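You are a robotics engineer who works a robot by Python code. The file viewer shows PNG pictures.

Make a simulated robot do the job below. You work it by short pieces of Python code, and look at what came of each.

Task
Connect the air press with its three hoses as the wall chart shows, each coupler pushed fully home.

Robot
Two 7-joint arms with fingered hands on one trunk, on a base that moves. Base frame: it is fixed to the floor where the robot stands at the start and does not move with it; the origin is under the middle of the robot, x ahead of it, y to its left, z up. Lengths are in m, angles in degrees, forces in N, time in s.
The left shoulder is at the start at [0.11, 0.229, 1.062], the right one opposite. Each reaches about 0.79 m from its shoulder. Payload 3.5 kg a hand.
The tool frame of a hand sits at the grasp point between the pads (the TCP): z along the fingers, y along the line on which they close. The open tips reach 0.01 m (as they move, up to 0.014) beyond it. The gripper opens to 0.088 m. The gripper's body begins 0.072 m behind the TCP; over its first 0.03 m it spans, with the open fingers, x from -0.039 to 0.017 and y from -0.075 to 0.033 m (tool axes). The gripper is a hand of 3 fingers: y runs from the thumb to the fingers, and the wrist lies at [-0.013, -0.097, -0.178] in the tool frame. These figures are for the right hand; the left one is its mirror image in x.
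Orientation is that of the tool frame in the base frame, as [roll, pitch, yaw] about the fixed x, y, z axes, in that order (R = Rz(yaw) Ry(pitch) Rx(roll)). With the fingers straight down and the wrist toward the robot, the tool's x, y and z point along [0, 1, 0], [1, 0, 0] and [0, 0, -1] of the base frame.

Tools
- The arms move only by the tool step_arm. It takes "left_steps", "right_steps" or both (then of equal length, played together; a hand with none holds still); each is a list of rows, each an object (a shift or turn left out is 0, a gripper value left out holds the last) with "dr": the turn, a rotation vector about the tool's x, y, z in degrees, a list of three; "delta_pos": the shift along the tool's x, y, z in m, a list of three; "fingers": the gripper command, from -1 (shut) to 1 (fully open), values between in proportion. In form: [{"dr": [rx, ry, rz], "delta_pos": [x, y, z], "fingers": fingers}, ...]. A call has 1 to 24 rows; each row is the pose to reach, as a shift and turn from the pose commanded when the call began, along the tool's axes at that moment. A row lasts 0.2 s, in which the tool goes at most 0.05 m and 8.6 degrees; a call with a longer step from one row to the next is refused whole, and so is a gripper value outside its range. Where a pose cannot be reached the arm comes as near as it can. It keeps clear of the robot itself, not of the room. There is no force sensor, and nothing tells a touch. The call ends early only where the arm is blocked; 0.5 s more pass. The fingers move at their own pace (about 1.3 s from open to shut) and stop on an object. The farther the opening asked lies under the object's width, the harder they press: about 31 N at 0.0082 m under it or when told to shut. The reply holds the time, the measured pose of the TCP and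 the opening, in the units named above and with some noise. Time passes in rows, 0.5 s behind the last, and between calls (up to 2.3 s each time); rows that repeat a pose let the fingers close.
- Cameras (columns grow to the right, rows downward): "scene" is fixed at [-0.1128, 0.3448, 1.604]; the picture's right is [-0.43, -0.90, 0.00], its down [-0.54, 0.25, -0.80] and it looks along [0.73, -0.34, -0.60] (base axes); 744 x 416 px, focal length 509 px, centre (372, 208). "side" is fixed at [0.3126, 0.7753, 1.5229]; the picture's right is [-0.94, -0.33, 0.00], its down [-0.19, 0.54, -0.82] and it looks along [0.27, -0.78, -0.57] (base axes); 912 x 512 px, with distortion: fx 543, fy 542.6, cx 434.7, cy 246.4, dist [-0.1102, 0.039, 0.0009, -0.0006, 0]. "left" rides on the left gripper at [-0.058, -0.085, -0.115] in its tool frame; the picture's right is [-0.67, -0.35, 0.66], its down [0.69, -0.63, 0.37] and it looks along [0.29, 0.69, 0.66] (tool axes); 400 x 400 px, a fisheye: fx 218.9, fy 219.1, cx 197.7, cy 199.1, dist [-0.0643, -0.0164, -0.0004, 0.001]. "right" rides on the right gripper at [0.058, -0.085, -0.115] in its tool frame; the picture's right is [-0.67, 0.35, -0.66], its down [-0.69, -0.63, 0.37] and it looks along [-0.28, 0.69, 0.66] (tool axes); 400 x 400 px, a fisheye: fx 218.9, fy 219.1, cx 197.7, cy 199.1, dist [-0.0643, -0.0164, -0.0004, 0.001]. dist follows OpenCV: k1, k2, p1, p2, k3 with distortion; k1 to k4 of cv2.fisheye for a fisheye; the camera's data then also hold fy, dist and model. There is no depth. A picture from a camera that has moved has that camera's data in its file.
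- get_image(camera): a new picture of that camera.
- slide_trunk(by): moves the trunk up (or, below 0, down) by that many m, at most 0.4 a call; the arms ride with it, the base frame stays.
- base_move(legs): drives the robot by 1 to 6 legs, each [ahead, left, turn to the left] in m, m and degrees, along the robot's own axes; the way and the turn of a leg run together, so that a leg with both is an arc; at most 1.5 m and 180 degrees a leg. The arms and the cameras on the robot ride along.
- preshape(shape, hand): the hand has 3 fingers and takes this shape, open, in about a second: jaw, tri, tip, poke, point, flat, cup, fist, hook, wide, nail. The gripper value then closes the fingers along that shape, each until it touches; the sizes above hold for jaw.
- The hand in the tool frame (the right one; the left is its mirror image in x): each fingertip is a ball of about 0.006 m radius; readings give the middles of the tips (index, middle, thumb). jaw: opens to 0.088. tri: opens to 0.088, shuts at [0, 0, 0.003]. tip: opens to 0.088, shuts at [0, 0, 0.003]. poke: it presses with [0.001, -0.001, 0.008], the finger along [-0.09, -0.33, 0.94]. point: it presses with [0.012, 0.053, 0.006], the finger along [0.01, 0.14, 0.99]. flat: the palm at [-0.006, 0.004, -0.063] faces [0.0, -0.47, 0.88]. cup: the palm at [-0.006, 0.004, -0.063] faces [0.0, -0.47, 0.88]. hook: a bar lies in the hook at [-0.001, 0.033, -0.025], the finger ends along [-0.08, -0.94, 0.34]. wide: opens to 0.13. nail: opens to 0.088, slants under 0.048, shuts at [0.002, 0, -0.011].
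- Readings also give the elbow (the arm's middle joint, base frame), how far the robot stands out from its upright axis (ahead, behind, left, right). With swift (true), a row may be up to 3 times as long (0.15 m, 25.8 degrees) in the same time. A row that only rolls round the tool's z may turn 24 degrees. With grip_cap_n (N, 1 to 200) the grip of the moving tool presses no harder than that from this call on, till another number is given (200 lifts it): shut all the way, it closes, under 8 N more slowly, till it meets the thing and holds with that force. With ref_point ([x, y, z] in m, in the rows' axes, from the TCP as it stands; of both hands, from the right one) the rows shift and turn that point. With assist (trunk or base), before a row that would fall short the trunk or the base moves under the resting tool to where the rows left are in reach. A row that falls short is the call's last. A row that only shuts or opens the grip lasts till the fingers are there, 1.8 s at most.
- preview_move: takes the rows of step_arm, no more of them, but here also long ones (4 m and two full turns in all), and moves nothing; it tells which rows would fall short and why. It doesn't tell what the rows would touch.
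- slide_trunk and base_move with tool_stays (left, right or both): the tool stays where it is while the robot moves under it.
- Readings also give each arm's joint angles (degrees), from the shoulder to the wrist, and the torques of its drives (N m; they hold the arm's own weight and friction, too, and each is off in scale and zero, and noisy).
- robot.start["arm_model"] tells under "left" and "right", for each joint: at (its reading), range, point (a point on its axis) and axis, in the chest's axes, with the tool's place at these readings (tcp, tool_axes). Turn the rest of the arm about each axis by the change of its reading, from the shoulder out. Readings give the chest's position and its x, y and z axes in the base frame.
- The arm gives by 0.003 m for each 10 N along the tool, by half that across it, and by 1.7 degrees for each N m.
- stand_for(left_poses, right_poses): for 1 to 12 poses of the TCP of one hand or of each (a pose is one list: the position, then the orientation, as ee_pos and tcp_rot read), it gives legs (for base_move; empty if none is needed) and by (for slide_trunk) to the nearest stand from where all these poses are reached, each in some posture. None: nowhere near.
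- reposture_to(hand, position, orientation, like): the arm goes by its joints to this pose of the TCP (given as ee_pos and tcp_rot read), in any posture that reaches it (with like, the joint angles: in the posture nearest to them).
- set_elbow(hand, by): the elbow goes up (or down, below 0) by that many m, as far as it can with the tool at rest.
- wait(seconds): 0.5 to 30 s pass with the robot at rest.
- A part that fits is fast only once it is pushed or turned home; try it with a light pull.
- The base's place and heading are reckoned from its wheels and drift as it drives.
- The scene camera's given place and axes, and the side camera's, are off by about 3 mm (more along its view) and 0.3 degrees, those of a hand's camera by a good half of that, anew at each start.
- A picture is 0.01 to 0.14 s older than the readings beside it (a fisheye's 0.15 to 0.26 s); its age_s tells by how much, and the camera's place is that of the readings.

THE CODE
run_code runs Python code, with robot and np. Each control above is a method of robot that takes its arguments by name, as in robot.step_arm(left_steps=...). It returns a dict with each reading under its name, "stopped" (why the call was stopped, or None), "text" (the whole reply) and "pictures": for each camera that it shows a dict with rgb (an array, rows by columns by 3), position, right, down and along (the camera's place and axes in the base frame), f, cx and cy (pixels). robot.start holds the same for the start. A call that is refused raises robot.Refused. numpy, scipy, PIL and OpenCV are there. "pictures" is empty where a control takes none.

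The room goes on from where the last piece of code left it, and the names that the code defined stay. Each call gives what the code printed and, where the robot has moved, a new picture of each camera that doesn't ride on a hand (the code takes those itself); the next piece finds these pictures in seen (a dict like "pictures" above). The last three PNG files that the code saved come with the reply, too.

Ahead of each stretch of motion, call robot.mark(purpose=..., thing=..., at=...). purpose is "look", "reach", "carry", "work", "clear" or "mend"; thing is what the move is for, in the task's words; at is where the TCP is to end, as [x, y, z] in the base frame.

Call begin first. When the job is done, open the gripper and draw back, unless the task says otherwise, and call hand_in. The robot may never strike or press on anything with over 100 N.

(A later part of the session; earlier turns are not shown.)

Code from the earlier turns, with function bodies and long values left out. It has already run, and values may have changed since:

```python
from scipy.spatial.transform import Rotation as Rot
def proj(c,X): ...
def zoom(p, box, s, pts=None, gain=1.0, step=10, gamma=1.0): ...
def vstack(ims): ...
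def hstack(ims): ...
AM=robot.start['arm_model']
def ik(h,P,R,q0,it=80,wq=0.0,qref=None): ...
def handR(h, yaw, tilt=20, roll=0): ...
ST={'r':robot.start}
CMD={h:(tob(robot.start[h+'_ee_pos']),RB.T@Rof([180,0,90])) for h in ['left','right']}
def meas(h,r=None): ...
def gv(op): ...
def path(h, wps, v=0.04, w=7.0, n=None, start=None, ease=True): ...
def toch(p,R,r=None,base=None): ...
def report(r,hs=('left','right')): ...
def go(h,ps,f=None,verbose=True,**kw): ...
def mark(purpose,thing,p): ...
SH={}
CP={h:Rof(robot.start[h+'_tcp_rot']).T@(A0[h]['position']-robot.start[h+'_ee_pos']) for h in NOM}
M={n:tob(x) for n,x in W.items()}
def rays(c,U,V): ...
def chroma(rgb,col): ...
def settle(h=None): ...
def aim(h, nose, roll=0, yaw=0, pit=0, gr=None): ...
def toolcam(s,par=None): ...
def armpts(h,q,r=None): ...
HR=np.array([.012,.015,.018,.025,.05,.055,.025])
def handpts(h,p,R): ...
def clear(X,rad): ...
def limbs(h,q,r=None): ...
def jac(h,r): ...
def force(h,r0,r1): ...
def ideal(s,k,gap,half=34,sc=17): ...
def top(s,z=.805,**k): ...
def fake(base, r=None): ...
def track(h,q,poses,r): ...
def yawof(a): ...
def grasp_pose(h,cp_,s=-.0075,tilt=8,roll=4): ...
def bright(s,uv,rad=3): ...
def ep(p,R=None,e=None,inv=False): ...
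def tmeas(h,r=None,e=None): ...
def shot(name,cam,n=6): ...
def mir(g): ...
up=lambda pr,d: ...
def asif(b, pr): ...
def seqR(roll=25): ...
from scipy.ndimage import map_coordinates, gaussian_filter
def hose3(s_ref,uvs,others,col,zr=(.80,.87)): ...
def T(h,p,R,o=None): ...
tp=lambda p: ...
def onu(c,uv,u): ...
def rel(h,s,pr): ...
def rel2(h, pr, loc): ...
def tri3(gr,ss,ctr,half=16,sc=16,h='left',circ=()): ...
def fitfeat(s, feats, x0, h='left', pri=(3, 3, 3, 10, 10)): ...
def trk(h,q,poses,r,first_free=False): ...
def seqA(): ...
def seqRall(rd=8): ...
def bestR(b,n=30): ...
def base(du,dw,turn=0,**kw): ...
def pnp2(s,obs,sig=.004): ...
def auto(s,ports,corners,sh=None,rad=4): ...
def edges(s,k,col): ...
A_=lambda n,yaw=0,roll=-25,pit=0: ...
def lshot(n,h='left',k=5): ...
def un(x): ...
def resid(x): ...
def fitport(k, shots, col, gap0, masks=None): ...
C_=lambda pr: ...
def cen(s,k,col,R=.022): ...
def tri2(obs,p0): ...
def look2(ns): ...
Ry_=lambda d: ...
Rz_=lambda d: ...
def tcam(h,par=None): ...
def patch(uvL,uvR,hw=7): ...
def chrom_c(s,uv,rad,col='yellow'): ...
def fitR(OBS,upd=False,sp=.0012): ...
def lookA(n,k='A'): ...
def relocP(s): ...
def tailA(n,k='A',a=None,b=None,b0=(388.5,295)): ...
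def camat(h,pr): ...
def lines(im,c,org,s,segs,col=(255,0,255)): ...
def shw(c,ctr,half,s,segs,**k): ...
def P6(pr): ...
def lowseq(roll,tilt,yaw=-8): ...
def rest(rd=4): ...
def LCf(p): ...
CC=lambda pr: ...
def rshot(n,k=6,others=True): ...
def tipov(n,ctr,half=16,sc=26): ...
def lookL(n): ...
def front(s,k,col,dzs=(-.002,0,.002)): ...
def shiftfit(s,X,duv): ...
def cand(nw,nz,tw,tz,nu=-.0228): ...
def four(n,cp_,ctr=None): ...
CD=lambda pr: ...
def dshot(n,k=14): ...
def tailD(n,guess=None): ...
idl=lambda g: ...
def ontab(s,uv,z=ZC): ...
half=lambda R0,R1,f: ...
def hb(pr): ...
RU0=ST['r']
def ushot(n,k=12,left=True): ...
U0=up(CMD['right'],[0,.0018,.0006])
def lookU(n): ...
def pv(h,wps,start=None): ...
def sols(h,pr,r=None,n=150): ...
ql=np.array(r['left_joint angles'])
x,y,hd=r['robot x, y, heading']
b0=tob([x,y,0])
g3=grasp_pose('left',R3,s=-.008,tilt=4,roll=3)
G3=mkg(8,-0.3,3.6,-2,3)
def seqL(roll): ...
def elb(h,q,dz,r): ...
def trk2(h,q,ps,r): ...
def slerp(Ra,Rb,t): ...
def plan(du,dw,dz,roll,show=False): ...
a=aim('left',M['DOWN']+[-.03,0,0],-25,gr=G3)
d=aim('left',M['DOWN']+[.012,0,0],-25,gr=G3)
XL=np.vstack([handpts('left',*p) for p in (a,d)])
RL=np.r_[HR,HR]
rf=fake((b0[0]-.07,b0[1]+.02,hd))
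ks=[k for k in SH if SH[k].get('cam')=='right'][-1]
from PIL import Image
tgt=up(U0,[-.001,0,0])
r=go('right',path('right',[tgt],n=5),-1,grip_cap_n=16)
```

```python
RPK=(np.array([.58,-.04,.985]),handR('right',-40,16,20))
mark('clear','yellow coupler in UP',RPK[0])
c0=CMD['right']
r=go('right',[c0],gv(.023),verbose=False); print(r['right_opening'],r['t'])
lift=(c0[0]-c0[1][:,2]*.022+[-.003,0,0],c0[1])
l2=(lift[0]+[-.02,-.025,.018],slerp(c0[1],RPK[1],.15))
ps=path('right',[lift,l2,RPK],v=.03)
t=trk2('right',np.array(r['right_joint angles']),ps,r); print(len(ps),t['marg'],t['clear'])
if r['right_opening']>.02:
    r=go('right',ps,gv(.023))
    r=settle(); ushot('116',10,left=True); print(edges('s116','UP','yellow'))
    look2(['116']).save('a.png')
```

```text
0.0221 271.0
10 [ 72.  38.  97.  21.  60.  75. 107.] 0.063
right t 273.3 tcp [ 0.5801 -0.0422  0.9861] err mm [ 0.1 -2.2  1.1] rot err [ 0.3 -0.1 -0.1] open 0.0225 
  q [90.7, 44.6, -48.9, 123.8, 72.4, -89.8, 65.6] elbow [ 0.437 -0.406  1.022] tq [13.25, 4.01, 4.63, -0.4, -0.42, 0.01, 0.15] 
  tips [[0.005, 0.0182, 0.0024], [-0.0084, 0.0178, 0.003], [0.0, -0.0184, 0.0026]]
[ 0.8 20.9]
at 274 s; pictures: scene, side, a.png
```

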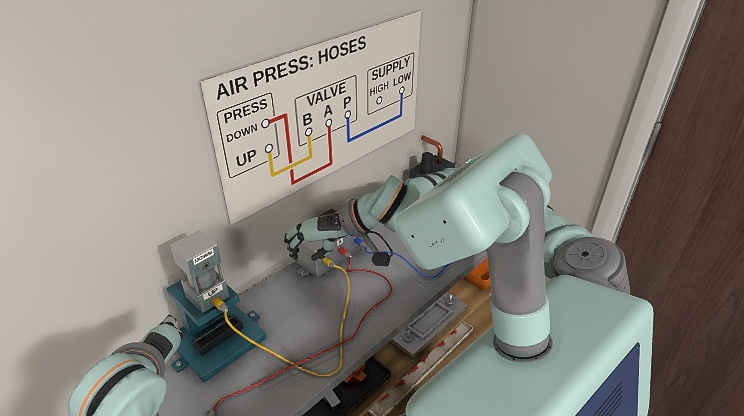

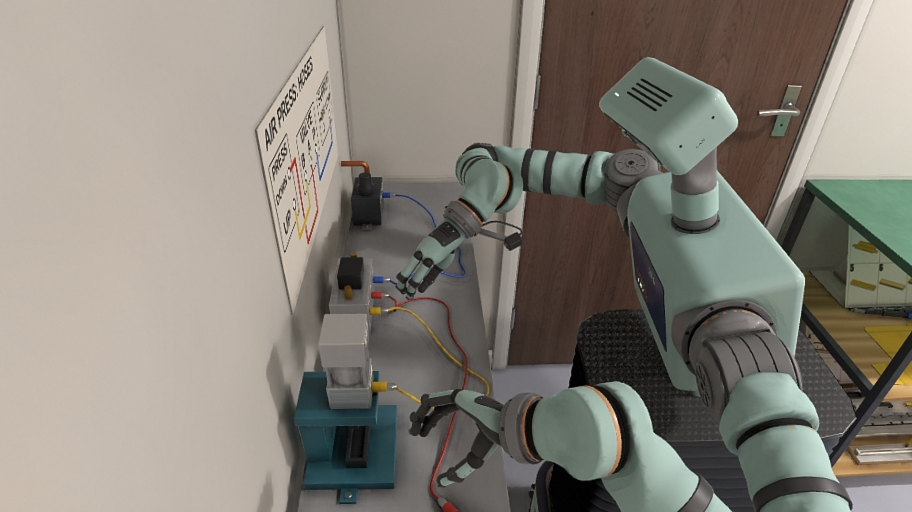

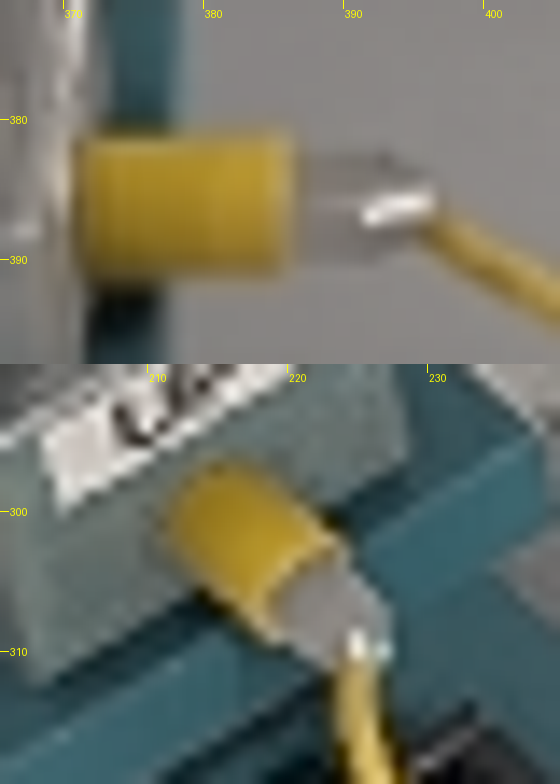

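```python
ks=[k for k in SH if SH[k].get('cam')=='side'][-26:]
for k in ks:
    print(k,SH[k]['r']['t'],edges(k,'UP','yellow'),meas('right',SH[k]['r'])[0].round(3),meas('left',SH[k]['r'])[0].round(3))
```

```text
s87 217.2 [ 0.6 20.5] [ 0.651 -0.206  0.843] [0.56  0.351 1.004]
s88 218.2 [ 0.6 20.5] [ 0.654 -0.205  0.844] [0.558 0.352 1.002]
s89 219.2 [ 0.7 20.5] [ 0.652 -0.205  0.843] [0.561 0.351 1.001]
s90 219.2 [ 0.6 20.5] [ 0.652 -0.205  0.843] [0.561 0.351 1.001]
s92 224.8 [ 0.6 20.5] [ 0.577 -0.484  0.851] [0.561 0.35  1.002]
s93 224.8 [ 0.6 20.5] [ 0.577 -0.484  0.851] [0.561 0.35  1.002]
s94 226.5 [ 0.8 20.4] [ 0.579 -0.571  0.852] [0.56  0.261 1.003]
s96 230.6 [ 0.8 20.4] [ 0.639 -0.59   0.86 ] [0.56  0.261 1.003]
s97 232.5 [ 0.8 20.4] [ 0.649 -0.6    0.84 ] [0.56  0.261 1.003]
s98 233.8 [ 0.8 20.4] [ 0.648 -0.6    0.841] [0.56  0.261 1.003]
s99 235.0 [ 0.8 20.4] [ 0.653 -0.602  0.84 ] [0.56  0.261 1.002]
s100 235.9 [ 0.8 20.4] [ 0.655 -0.602  0.841] [0.56  0.261 1.003]
s101 236.9 [ 0.8 20.4] [ 0.65  -0.602  0.84 ] [0.561 0.261 1.003]
s102 237.7 [ 0.8 20.4] [ 0.649 -0.601  0.842] [0.56  0.261 1.002]
s103 244.1 [ 0.8 20.4] [ 0.576 -0.537  0.836] [0.56  0.262 1.002]
s104 246.0 [ 0.8 20.4] [ 0.578 -0.537  0.811] [0.56  0.262 1.002]
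s107 251.9 [ 0.8 20.4] [ 0.574 -0.647  0.974] [0.56  0.262 1.002]
s108 257.5 [ 1.  20.5] [0.589 0.116 1.028] [0.561 0.262 1.002]
s109 260.2 [ 0.8 20.4] [0.608 0.113 1.032] [0.561 0.262 1.002]
s110 262.7 [ 1.1 21.2] [0.619 0.112 1.03 ] [0.561 0.262 1.002]
s111 262.7 [ 1.1 21.2] [0.619 0.112 1.03 ] [0.561 0.262 1.002]
s112 265.5 [ 0.8 14.5] [0.618 0.113 0.945] [0.561 0.262 1.002]
s113 266.8 [-0.3 12.6] [0.619 0.114 0.945] [0.562 0.262 1.002]
s114 268.2 [-2.4 11. ] [0.623 0.116 0.948] [0.558 0.261 1.002]
s115 269.7 [-1.1 12.2] [0.619 0.115 0.945] [0.561 0.262 1.002]
s116 273.8 [ 0.8 20.9] [ 0.58  -0.042  0.986] [0.56  0.262 1.002]
at 274 s; pictures: none, as the robot has not moved
```

```python
from scipy.ndimage import shift as nshift
from scipy.optimize import least_squares
def reg(a,b,box):
    A=gaussian_filter(SH[a]['rgb'].astype(float),(.5,.5,0)); B=gaussian_filter(SH[b]['rgb'].astype(float),(.5,.5,0))
    yy,xx=np.mgrid[box[1]:box[3],box[0]:box[2]]
    def f(v):
        return np.concatenate([(map_coordinates(B[...,c],[yy+v[1],xx+v[0]],order=3)*v[2]+v[3]-A[yy,xx,c]).ravel() for c in range(3)])
    so=least_squares(f,[0,0,1,0],loss='soft_l1',f_scale=4,diff_step=None); return so.x[:2].round(2),round(np.abs(so.fun).mean(),1)
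for b in ['s102','s109','s111','s116']:
    print(b,'outer edge',reg('s107',b,(381,381,390,392)),'tail',reg('s107',b,(388,382,398,390)),'inner',reg('s107',b,(368,382,377,391)))
cs=[k for k in SH if SH[k].get('cam')=='scene'][-14:]; print(cs)
for b in cs: print(b,reg('c103' if 'c103' in SH else cs[0],b,(212,296,229,313)))
vstack([hstack([zoom(SH[k],(366,376,402,396),14,gamma=.8) for k in ['s107','s111','s116']]),hstack([zoom(SH[k],(204,292,240,316),14,gamma=.8) for k in ['c107','c111','c116'] if k in SH])]).save('a.png')
```

```text
s102 outer edge (array([-0.01, -0.  ]), np.float64(0.2)) tail (array([-0.01, -0.01]), np.float64(0.3)) inner (array([0.  , 0.01]), np.float64(0.3))
s109 outer edge (array([-0.03,  0.02]), np.float64(0.6)) tail (array([0.01, 0.01]), np.float64(0.7)) inner (array([0.01, 0.04]), np.float64(0.7))
s111 outer edge (array([0.49, 0.57]), np.float64(3.2)) tail (array([-0.36,  0.81]), np.float64(5.4)) inner (array([0.04, 0.11]), np.float64(3.1))
s116 outer edge (array([ 0.33, -0.13]), np.float64(2.7)) tail (array([-0.48,  0.1 ]), np.float64(6.7)) inner (array([-0.05, -0.01]), np.float64(2.5))
['c101', 'c102', 'c103', 'c104', 'c107', 'c108', 'c109', 'c110', 'c111', 'c112', 'c113', 'c114', 'c115', 'c116']
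c101 (array([0., 0.]), np.float64(0.3))
c102 (array([0., 0.]), np.float64(0.3))
c103 (array([0., 0.]), np.float64(0.0))
c104 (array([0., 0.]), np.float64(0.2))
c107 (array([0., 0.]), np.float64(0.3))
c108 (array([-0.02,  0.03]), np.float64(3.3))
c109 (array([-0.01, -0.  ]), np.float64(1.5))
c110 (array([0.15, 0.09]), np.float64(5.4))
c111 (array([0.15, 0.09]), np.float64(5.4))
c112 (array([0.37, 0.38]), np.float64(25.0))
c113 (array([0.57, 0.68]), np.float64(26.3))
c114 (array([0.16, 1.24]), np.float64(26.5))
c115 (array([0.56, 0.55]), np.float64(26.2))
c116 (array([ 0.77, -0.01]), np.float64(7.2))
at 274 s; pictures: a.png
```

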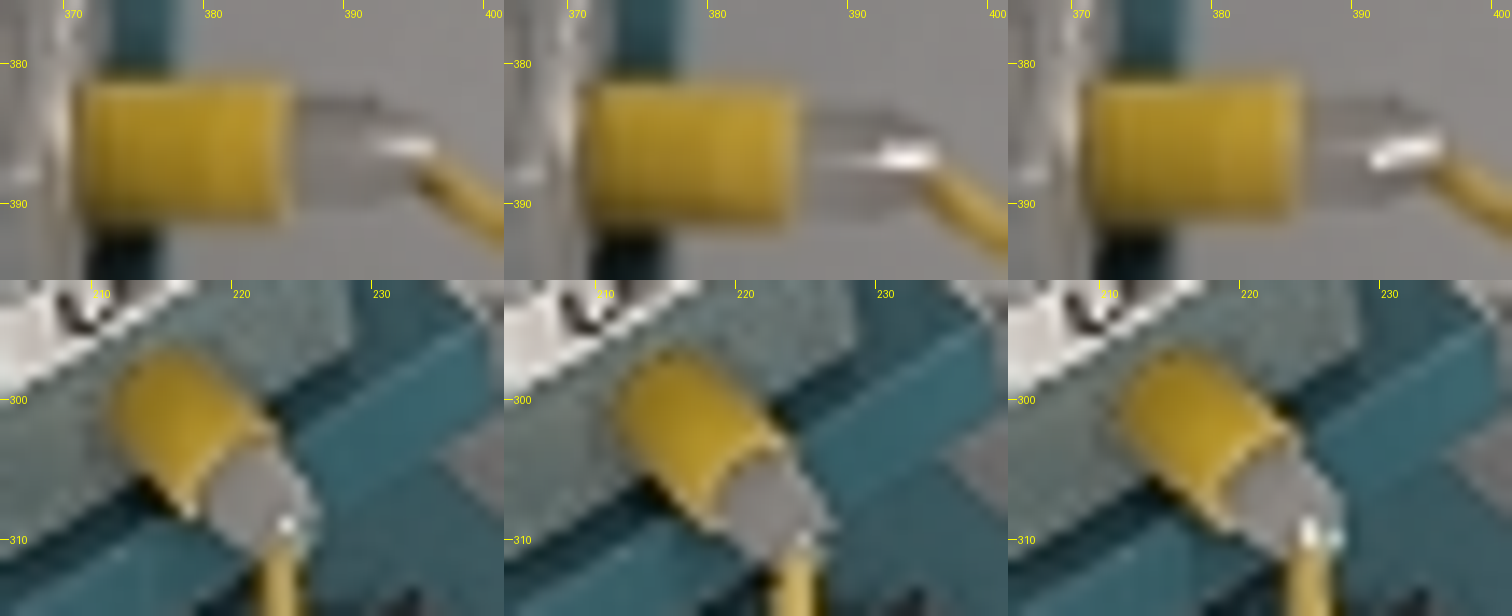

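```python
print(ST['r']['stands out'])
c=toolcam('s116')[0]
def onz(c,uv,z):
    d=rays(c,np.array([uv],float)); 
    return d
Image.fromarray(np.clip(SH['s116']['rgb'],0,255).astype('uint8')).crop((500,150,912,512)).resize((1236,1086)).save('a.png')
```

```text
[0.546, 0.264, 0.611, 0.407]
at 274 s; pictures: a.png
```

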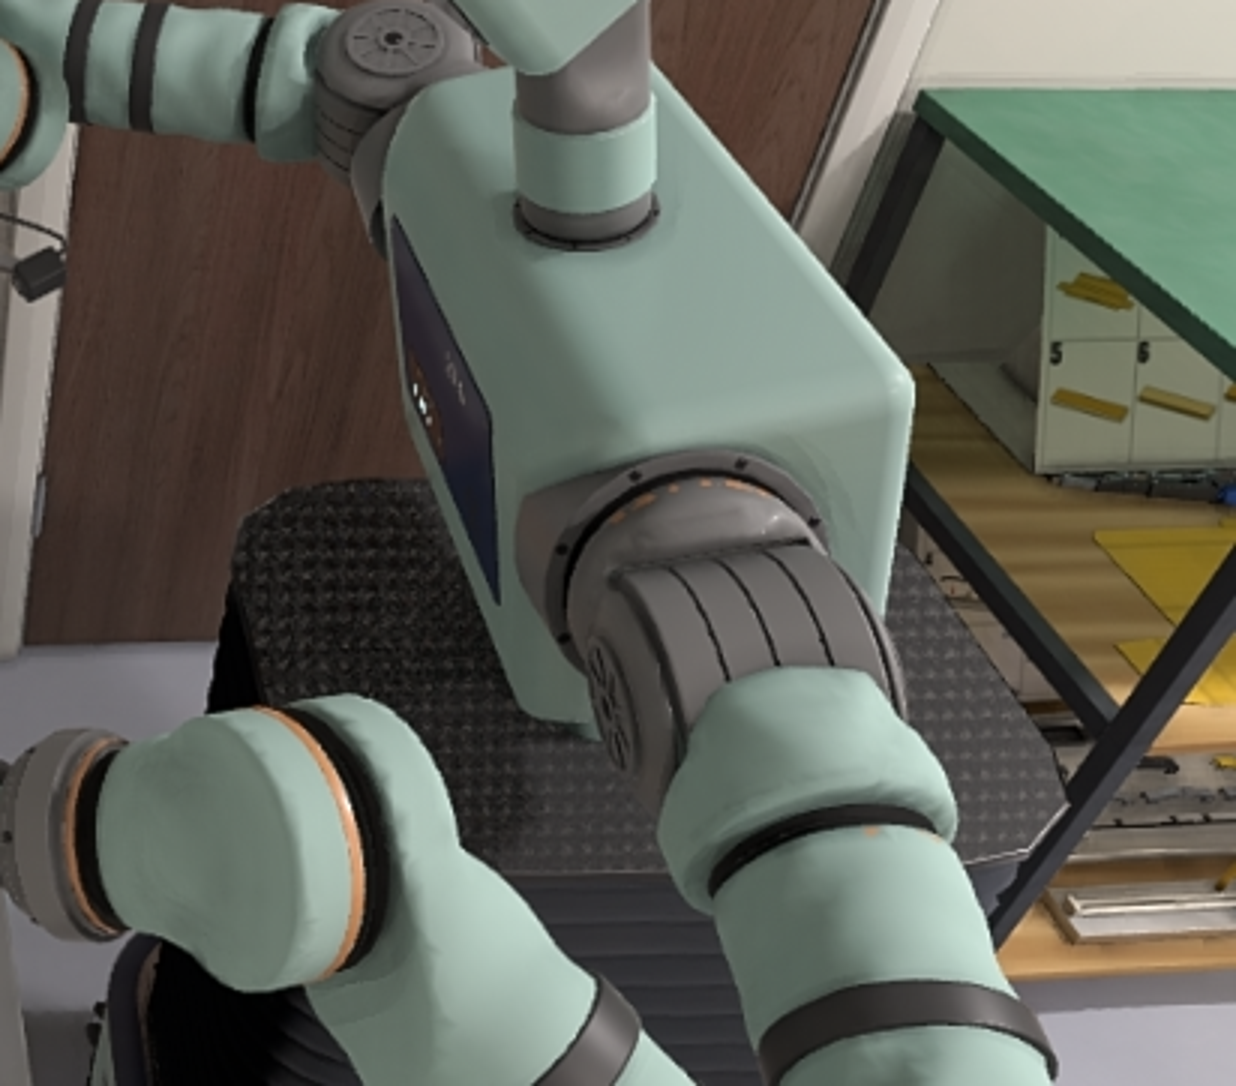

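```python
c=toolcam('s116')[0]
d=rays(c,np.array(806.),np.array(181.)); 
for w in (-.76,-.72,-.68): print('corner',(c['position']+d*(w-c['position'][1])/d[1]).round(3))
p=c['position']+d*(-.74-c['position'][1])/d[1]
print('edge',ontab('s116',(911,268),p[2]))
print('near leg low',[ontab('s116',(833,468),z).round(3) for z in (0.05,.15,.25)],[ontab('s116',(911,340),z).round(3) for z in (.5,.6,.7)])
print('robot rear corner',[ontab('s116',(854,425),z).round(3) for z in (.5,.6,.7,.75,.8)])
print('robot front far corner',[ontab('s116',(582,320),z).round(3) for z in (.5,.6,.7,.75,.8)])
```

```text
corner [-0.597 -0.76   0.795]
corner [-0.563 -0.72   0.816]
corner [-0.529 -0.68   0.837]
edge [-0.5796 -0.3081  0.8054]
near leg low [array([-0.705, -0.266,  0.05 ]), array([-0.619, -0.206,  0.15 ]), array([-0.532, -0.146,  0.25 ])] [array([-0.801, -0.37 ,  0.5  ]), array([-0.667, -0.274,  0.6  ]), array([-0.533, -0.178,  0.7  ])]
robot rear corner [array([-0.439, -0.103,  0.5  ]), array([-0.341, -0.033,  0.6  ]), array([-0.242,  0.037,  0.7  ]), array([-0.193,  0.072,  0.75 ]), array([-0.144,  0.107,  0.8  ])]
robot front far corner [array([ 0.127, -0.489,  0.5  ]), array([ 0.17 , -0.382,  0.6  ]), array([ 0.213, -0.274,  0.7  ]), array([ 0.235, -0.22 ,  0.75 ]), array([ 0.256, -0.166,  0.8  ])]
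at 274 s; pictures: none, as the robot has not moved
```

```python
mark('reach','red coupler lying on the bench',g3[0])
r=base(-.07,.02,tool_stays='right')
r=robot.set_elbow(hand='left',by=-.05); ST['r']=r; print(r['text'][:300])
report(r)
```

```text
base None 276.1 [0.0018, -0.02, 16.9] [-0.0054 -0.0193  0.    ]
t: 277.0
left_ee_pos: [0.3605, 0.4368, 1.0015]
left_tcp_rot: [169.6, -41.2, 48.8]
left_opening: 0.0479
left_shape: jaw
left_fingertips: [[-0.0055, 0.0316, 0.0029], [0.0101, 0.032, 0.0025], [0.0003, -0.0317, 0.0022]]
left_joint angles: [15.6, 73.5, 35.3, 132.8, 106.9, -81.8, -10.8]
left_joint torques
left t 277.0 tcp [0.4916 0.2811 1.0015] err mm [0.7 1.5 0.8] rot err [-0.1  0.1 -0.3] open 0.0479 
  q [15.6, 73.5, 35.3, 132.8, 106.9, -81.8, -10.8] elbow [0.175 0.504 0.958] tq [3.13, 9.05, 5.09, -0.56, -0.19, 0.54, 0.05] 
  tips [[-0.0055, 0.0316, 0.0029], [0.0101, 0.032, 0.0025], [0.0003, -0.0317, 0.0022]]
right t 277.0 tcp [ 0.5813 -0.0439  0.9853] err mm [ 0.3 -1.8  1.2] rot err [ 0.1 -0.1 -0.2] open 0.0225 
  q [88.8, 44.7, -46.8, 109.9, 72.3, -78.6, 48.2] elbow [ 0.366 -0.39   1.015] tq [14.02, 5.24, 5.33, 0.43, -0.41, 0.2, 0.12] 
  tips [[0.005, 0.0182, 0.0024], [-0.0084, 0.0178, 0.003], [0.0, -0.0184, 0.0026]]
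at 277 s; pictures: scene, side
```

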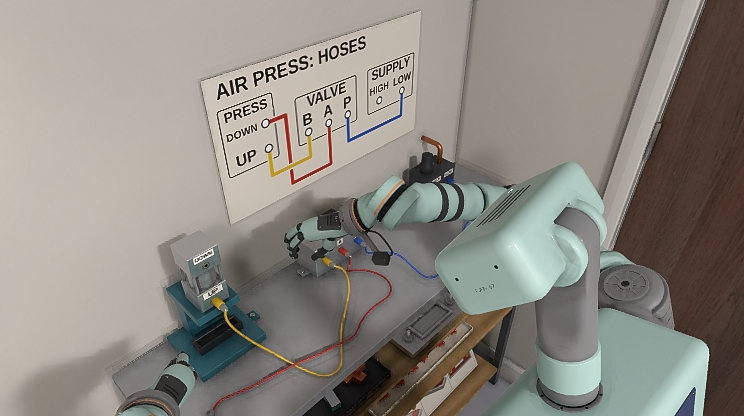

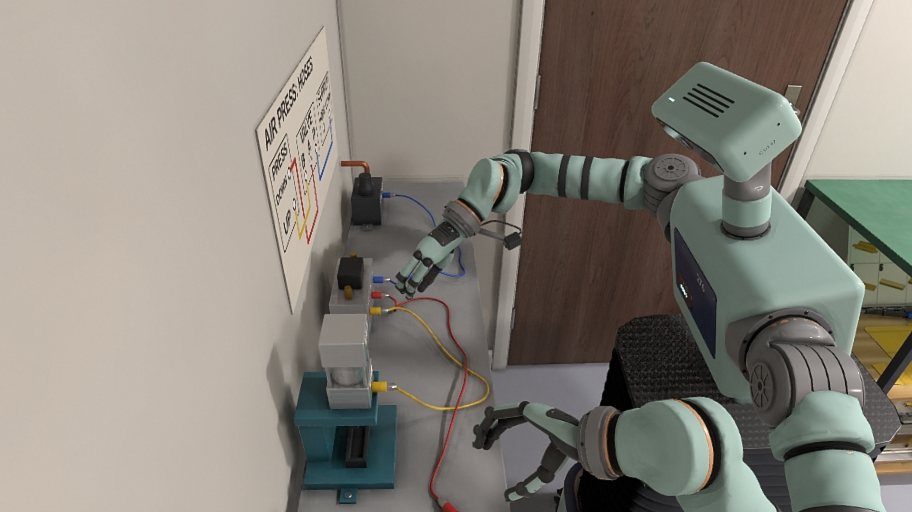

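```python
r=settle(); shot('s117','side',8); shot('c117','scene',8); shot('l117','left',6); shot('r117','right',6)
cs_,cc_=toolcam('s117')[0],toolcam('c117')[0]
def ridge(s,col,box,thr):
    ch=gaussian_filter(chroma(SH[s]['rgb'],col),.6); yy,xx=np.nonzero(ch[box[1]:box[3],box[0]:box[2]]>thr); return np.c_[xx+box[0]+.5,yy+box[1]+.5]
chs=gaussian_filter(chroma(SH['s117']['rgb'],'yellow'),.6); chc=gaussian_filter(chroma(SH['c117']['rgb'],'yellow'),.6)
YH=[]
for x in range(400,489,6):
    y=388+np.argmax(chs[388:416,x]); d=rays(cs_,np.array(x+.5),np.array(y+.5))
    zs=np.arange(.80,.96,.001); P=cs_['position']+d[None]*((zs-cs_['position'][2])/d[2])[:,None]
    uv=proj(cc_,P); v=map_coordinates(chc,(uv-.5).T[::-1],order=1); YH.append(P[np.argmax(v)]); print(x,y,YH[-1].round(3),v.max().round(2))
YH=np.array(YH)
```

```text
400 390 [0.601 0.12  0.941] 87.67
406 393 [0.593 0.124 0.939] 94.38
412 397 [0.585 0.124 0.93 ] 98.52
418 401 [0.577 0.116 0.912] 76.42
424 404 [0.569 0.107 0.894] 81.75
430 406 [0.56  0.093 0.872] 84.44
436 408 [0.55  0.078 0.848] 89.05
442 408 [0.541 0.071 0.838] 89.14
448 408 [0.531 0.065 0.83 ] 88.37
454 408 [0.521 0.057 0.82 ] 72.29
460 407 [0.511 0.052 0.816] 72.76
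466 405 [0.501 0.05  0.818] 74.72
472 404 [0.491 0.043 0.812] 84.47
478 401 [0.482 0.049 0.826] 83.92
484 398 [0.474 0.054 0.84 ] 83.39
at 278 s; pictures: scene, side
```

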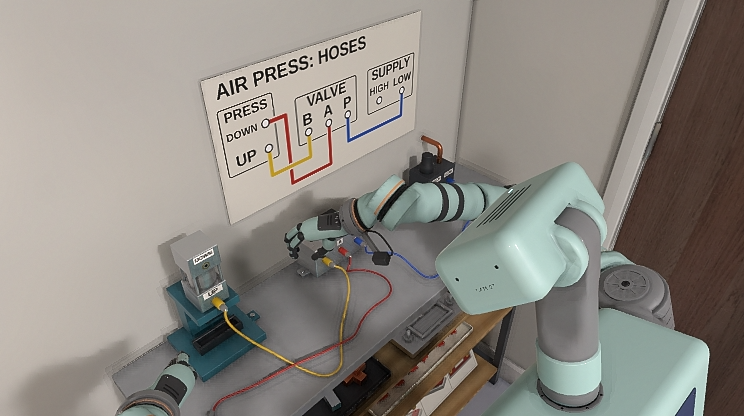

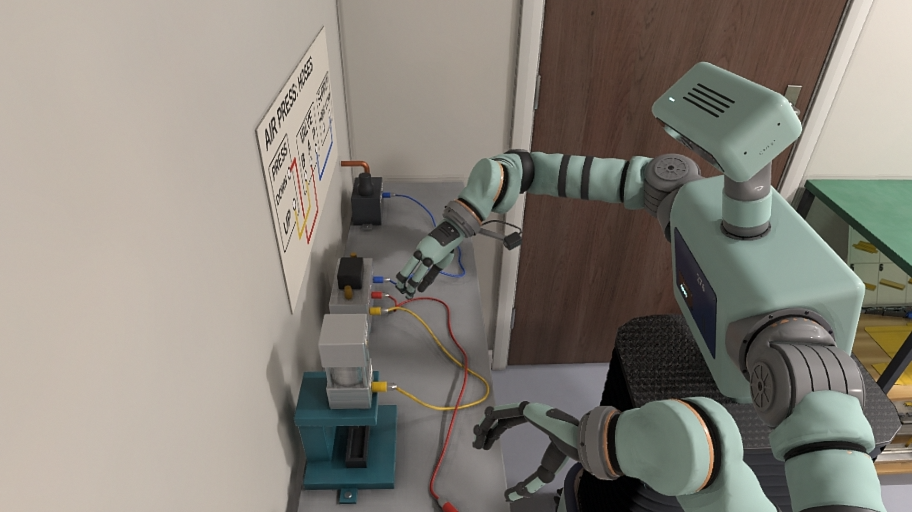

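```python
r=ST['r']; ql=np.array(r['left_joint angles'])
st=CMD['left']; hov=up(g3,[0,0,.025])
p1=path('left',[(np.array([.525,.255,.925]),slerp(st[1],g3[1],.6)),up(g3,[0,0,.05]),hov],start=st)
a=aim('left',M['DOWN']+[-.02,0,0],-25,gr=G3); d=aim('left',M['DOWN']+[.012,0,0],-25,gr=G3)
p2=path('left',[g3,up(g3,[0,0,.04]),(np.array([.54,.205,.95]),slerp(g3[1],a[1],.55)),a,d],start=hov)
t=trk2('left',ql,p1+p2,r); print(len(p1),len(p2),t['marg'],t['clear'],t['step'],t['Q'][len(p1)-1].round(0),t['Q'][-1].round(0))
for nm,pp in (('in',p1),('out',p2)):
    print(nm,[round(float((np.linalg.norm(handpts('left',*p)[:,None]-YH[None],axis=2)-np.array(HR)[:,None]).min()),3) for p in pp])
print(pv('left',p1[1::2]+[hov,g3]+p2[6::2]+[d])['text'])
hstack([Image.fromarray(np.clip(SH[k]['rgb'],0,255).astype('uint8')).resize((900,900),Image.BICUBIC) for k in('l117','r117')]).save('a.png')
```

```text
20 26 [82. 62. 99.  5. 21. 19. 17.] 0.073 14.0 [  67.   65.  -47.  121.   97. -142.  153.] [  79.   44.   -7.   67.  142. -117.  -13.]
in [0.134, 0.131, 0.125, 0.121, 0.117, 0.114, 0.112, 0.11, 0.107, 0.105, 0.104, 0.105, 0.104, 0.098, 0.092, 0.087, 0.075, 0.064, 0.056, 0.052]
out [0.047, 0.041, 0.058, 0.067, 0.079, 0.083, 0.084, 0.086, 0.082, 0.075, 0.066, 0.057, 0.05, 0.045, 0.043, 0.042, 0.046, 0.054, 0.067, 0.08, 0.072, 0.066, 0.063, 0.062, 0.065, 0.067]
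every row is in reach
left fingertips at the last pose, as now bent (base frame): [[0.548, 0.302, 1.039], [0.562, 0.307, 1.04], [0.535, 0.357, 1.014]]
at 278 s; pictures: scene, side, a.png
```

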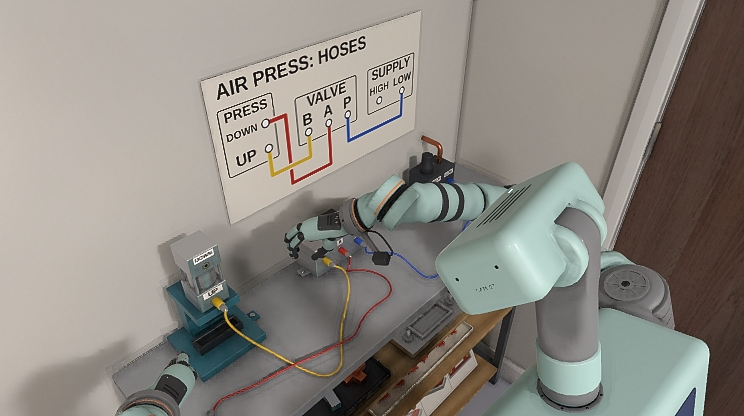

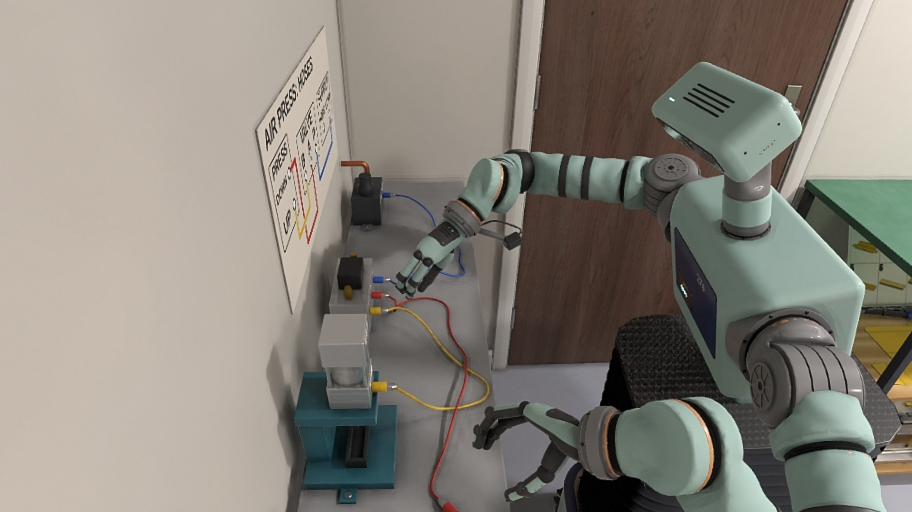

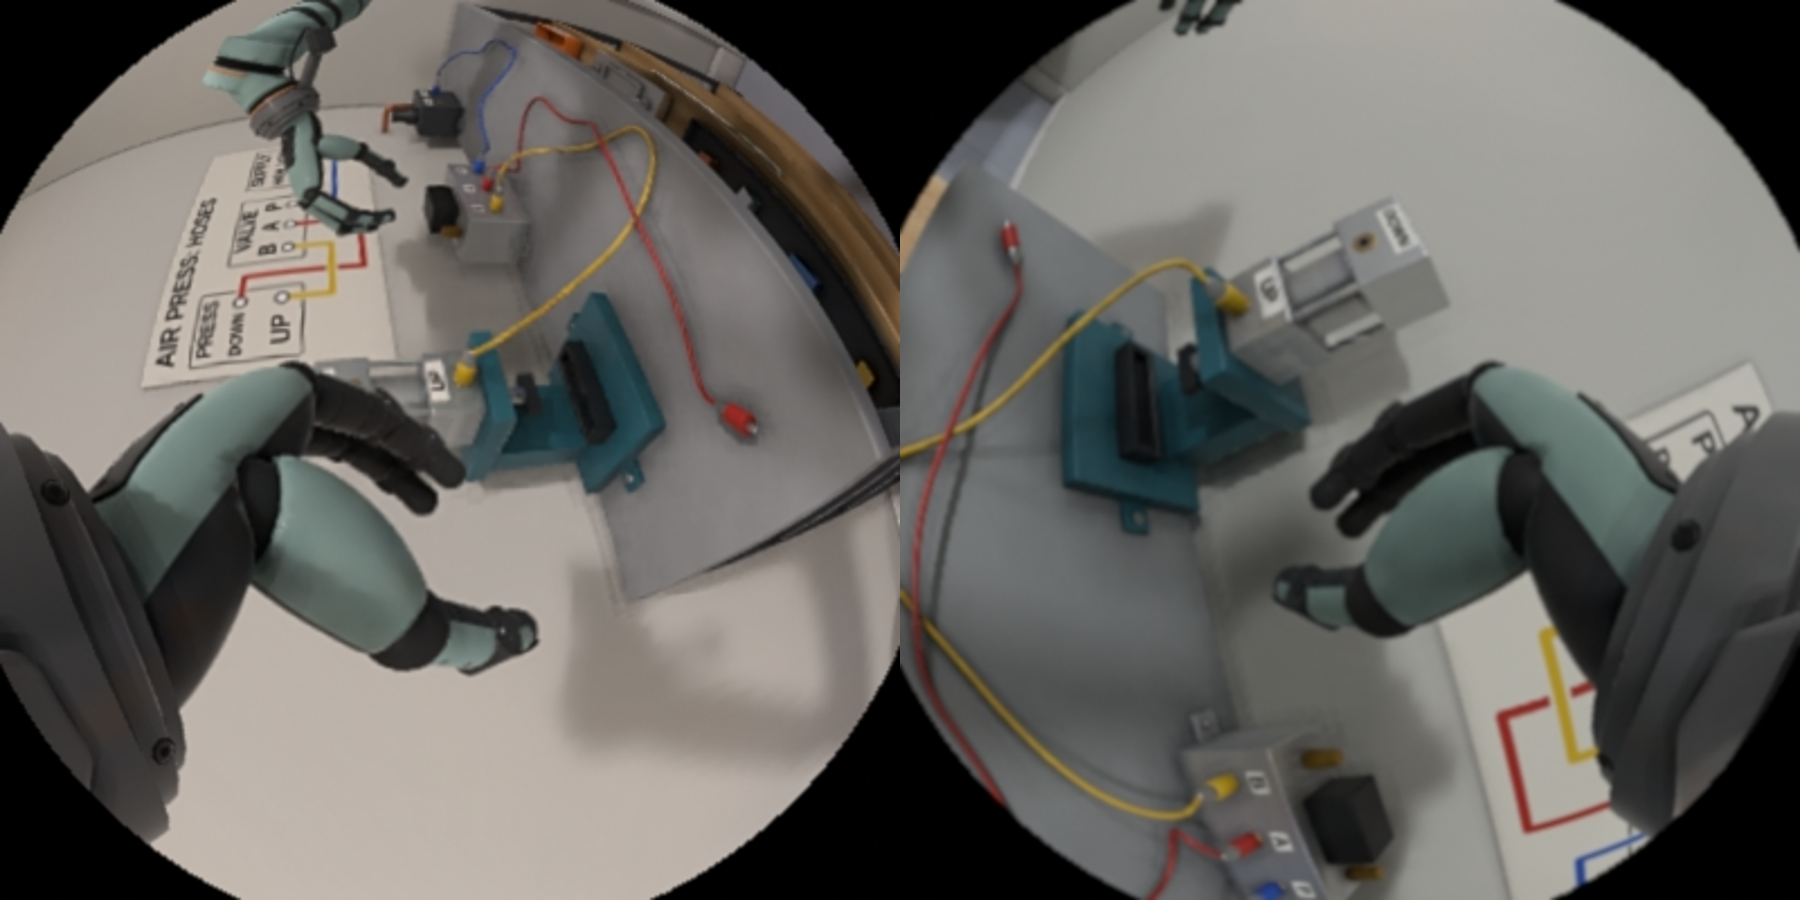

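```python
mark('reach','red coupler lying on the bench',g3[0])
r=go('left',p1,gv(.026))
r=settle(); report(r,['left'])
shot('l118','left',8); shot('r118','right',8); shot('s118','side',6); shot('c118','scene',6)
hstack([Image.fromarray(np.clip(SH[k]['rgb'],0,255).astype('uint8')).resize((900,900),Image.BICUBIC) for k in('l118','r118')]).save('a.png')
```

```text
left t 282.1 tcp [0.5421 0.2188 0.8358] err mm [-0.3  1.1  0.3] rot err [ 0.1  0.1 -0.2] open 0.0252 
  q [71.4, 68.2, -52.4, 122.9, 97.5, -138.2, 152.7] elbow [0.339 0.418 0.999] tq [9.41, 5.44, 5.94, 0.4, -0.42, -0.11, -0.01] 
  tips [[-0.0052, 0.0189, 0.0035], [0.0085, 0.0187, 0.0038], [0.0002, -0.0201, 0.002]]
left t 282.6 tcp [0.5422 0.2189 0.8359] err mm [-0.3  1.2  0.4] rot err [ 0.2  0.1 -0.4] open 0.0252 
  q [71.4, 68.2, -52.3, 122.9, 97.5, -138.2, 152.7] elbow [0.339 0.418 0.999] tq [9.68, 5.58, 5.89, 0.26, -0.38, -0.13, 0.03] 
  tips [[-0.0052, 0.0189, 0.0035], [0.0085, 0.0187, 0.0038], [0.0002, -0.0201, 0.002]]
at 283 s; pictures: scene, side, a.png
```

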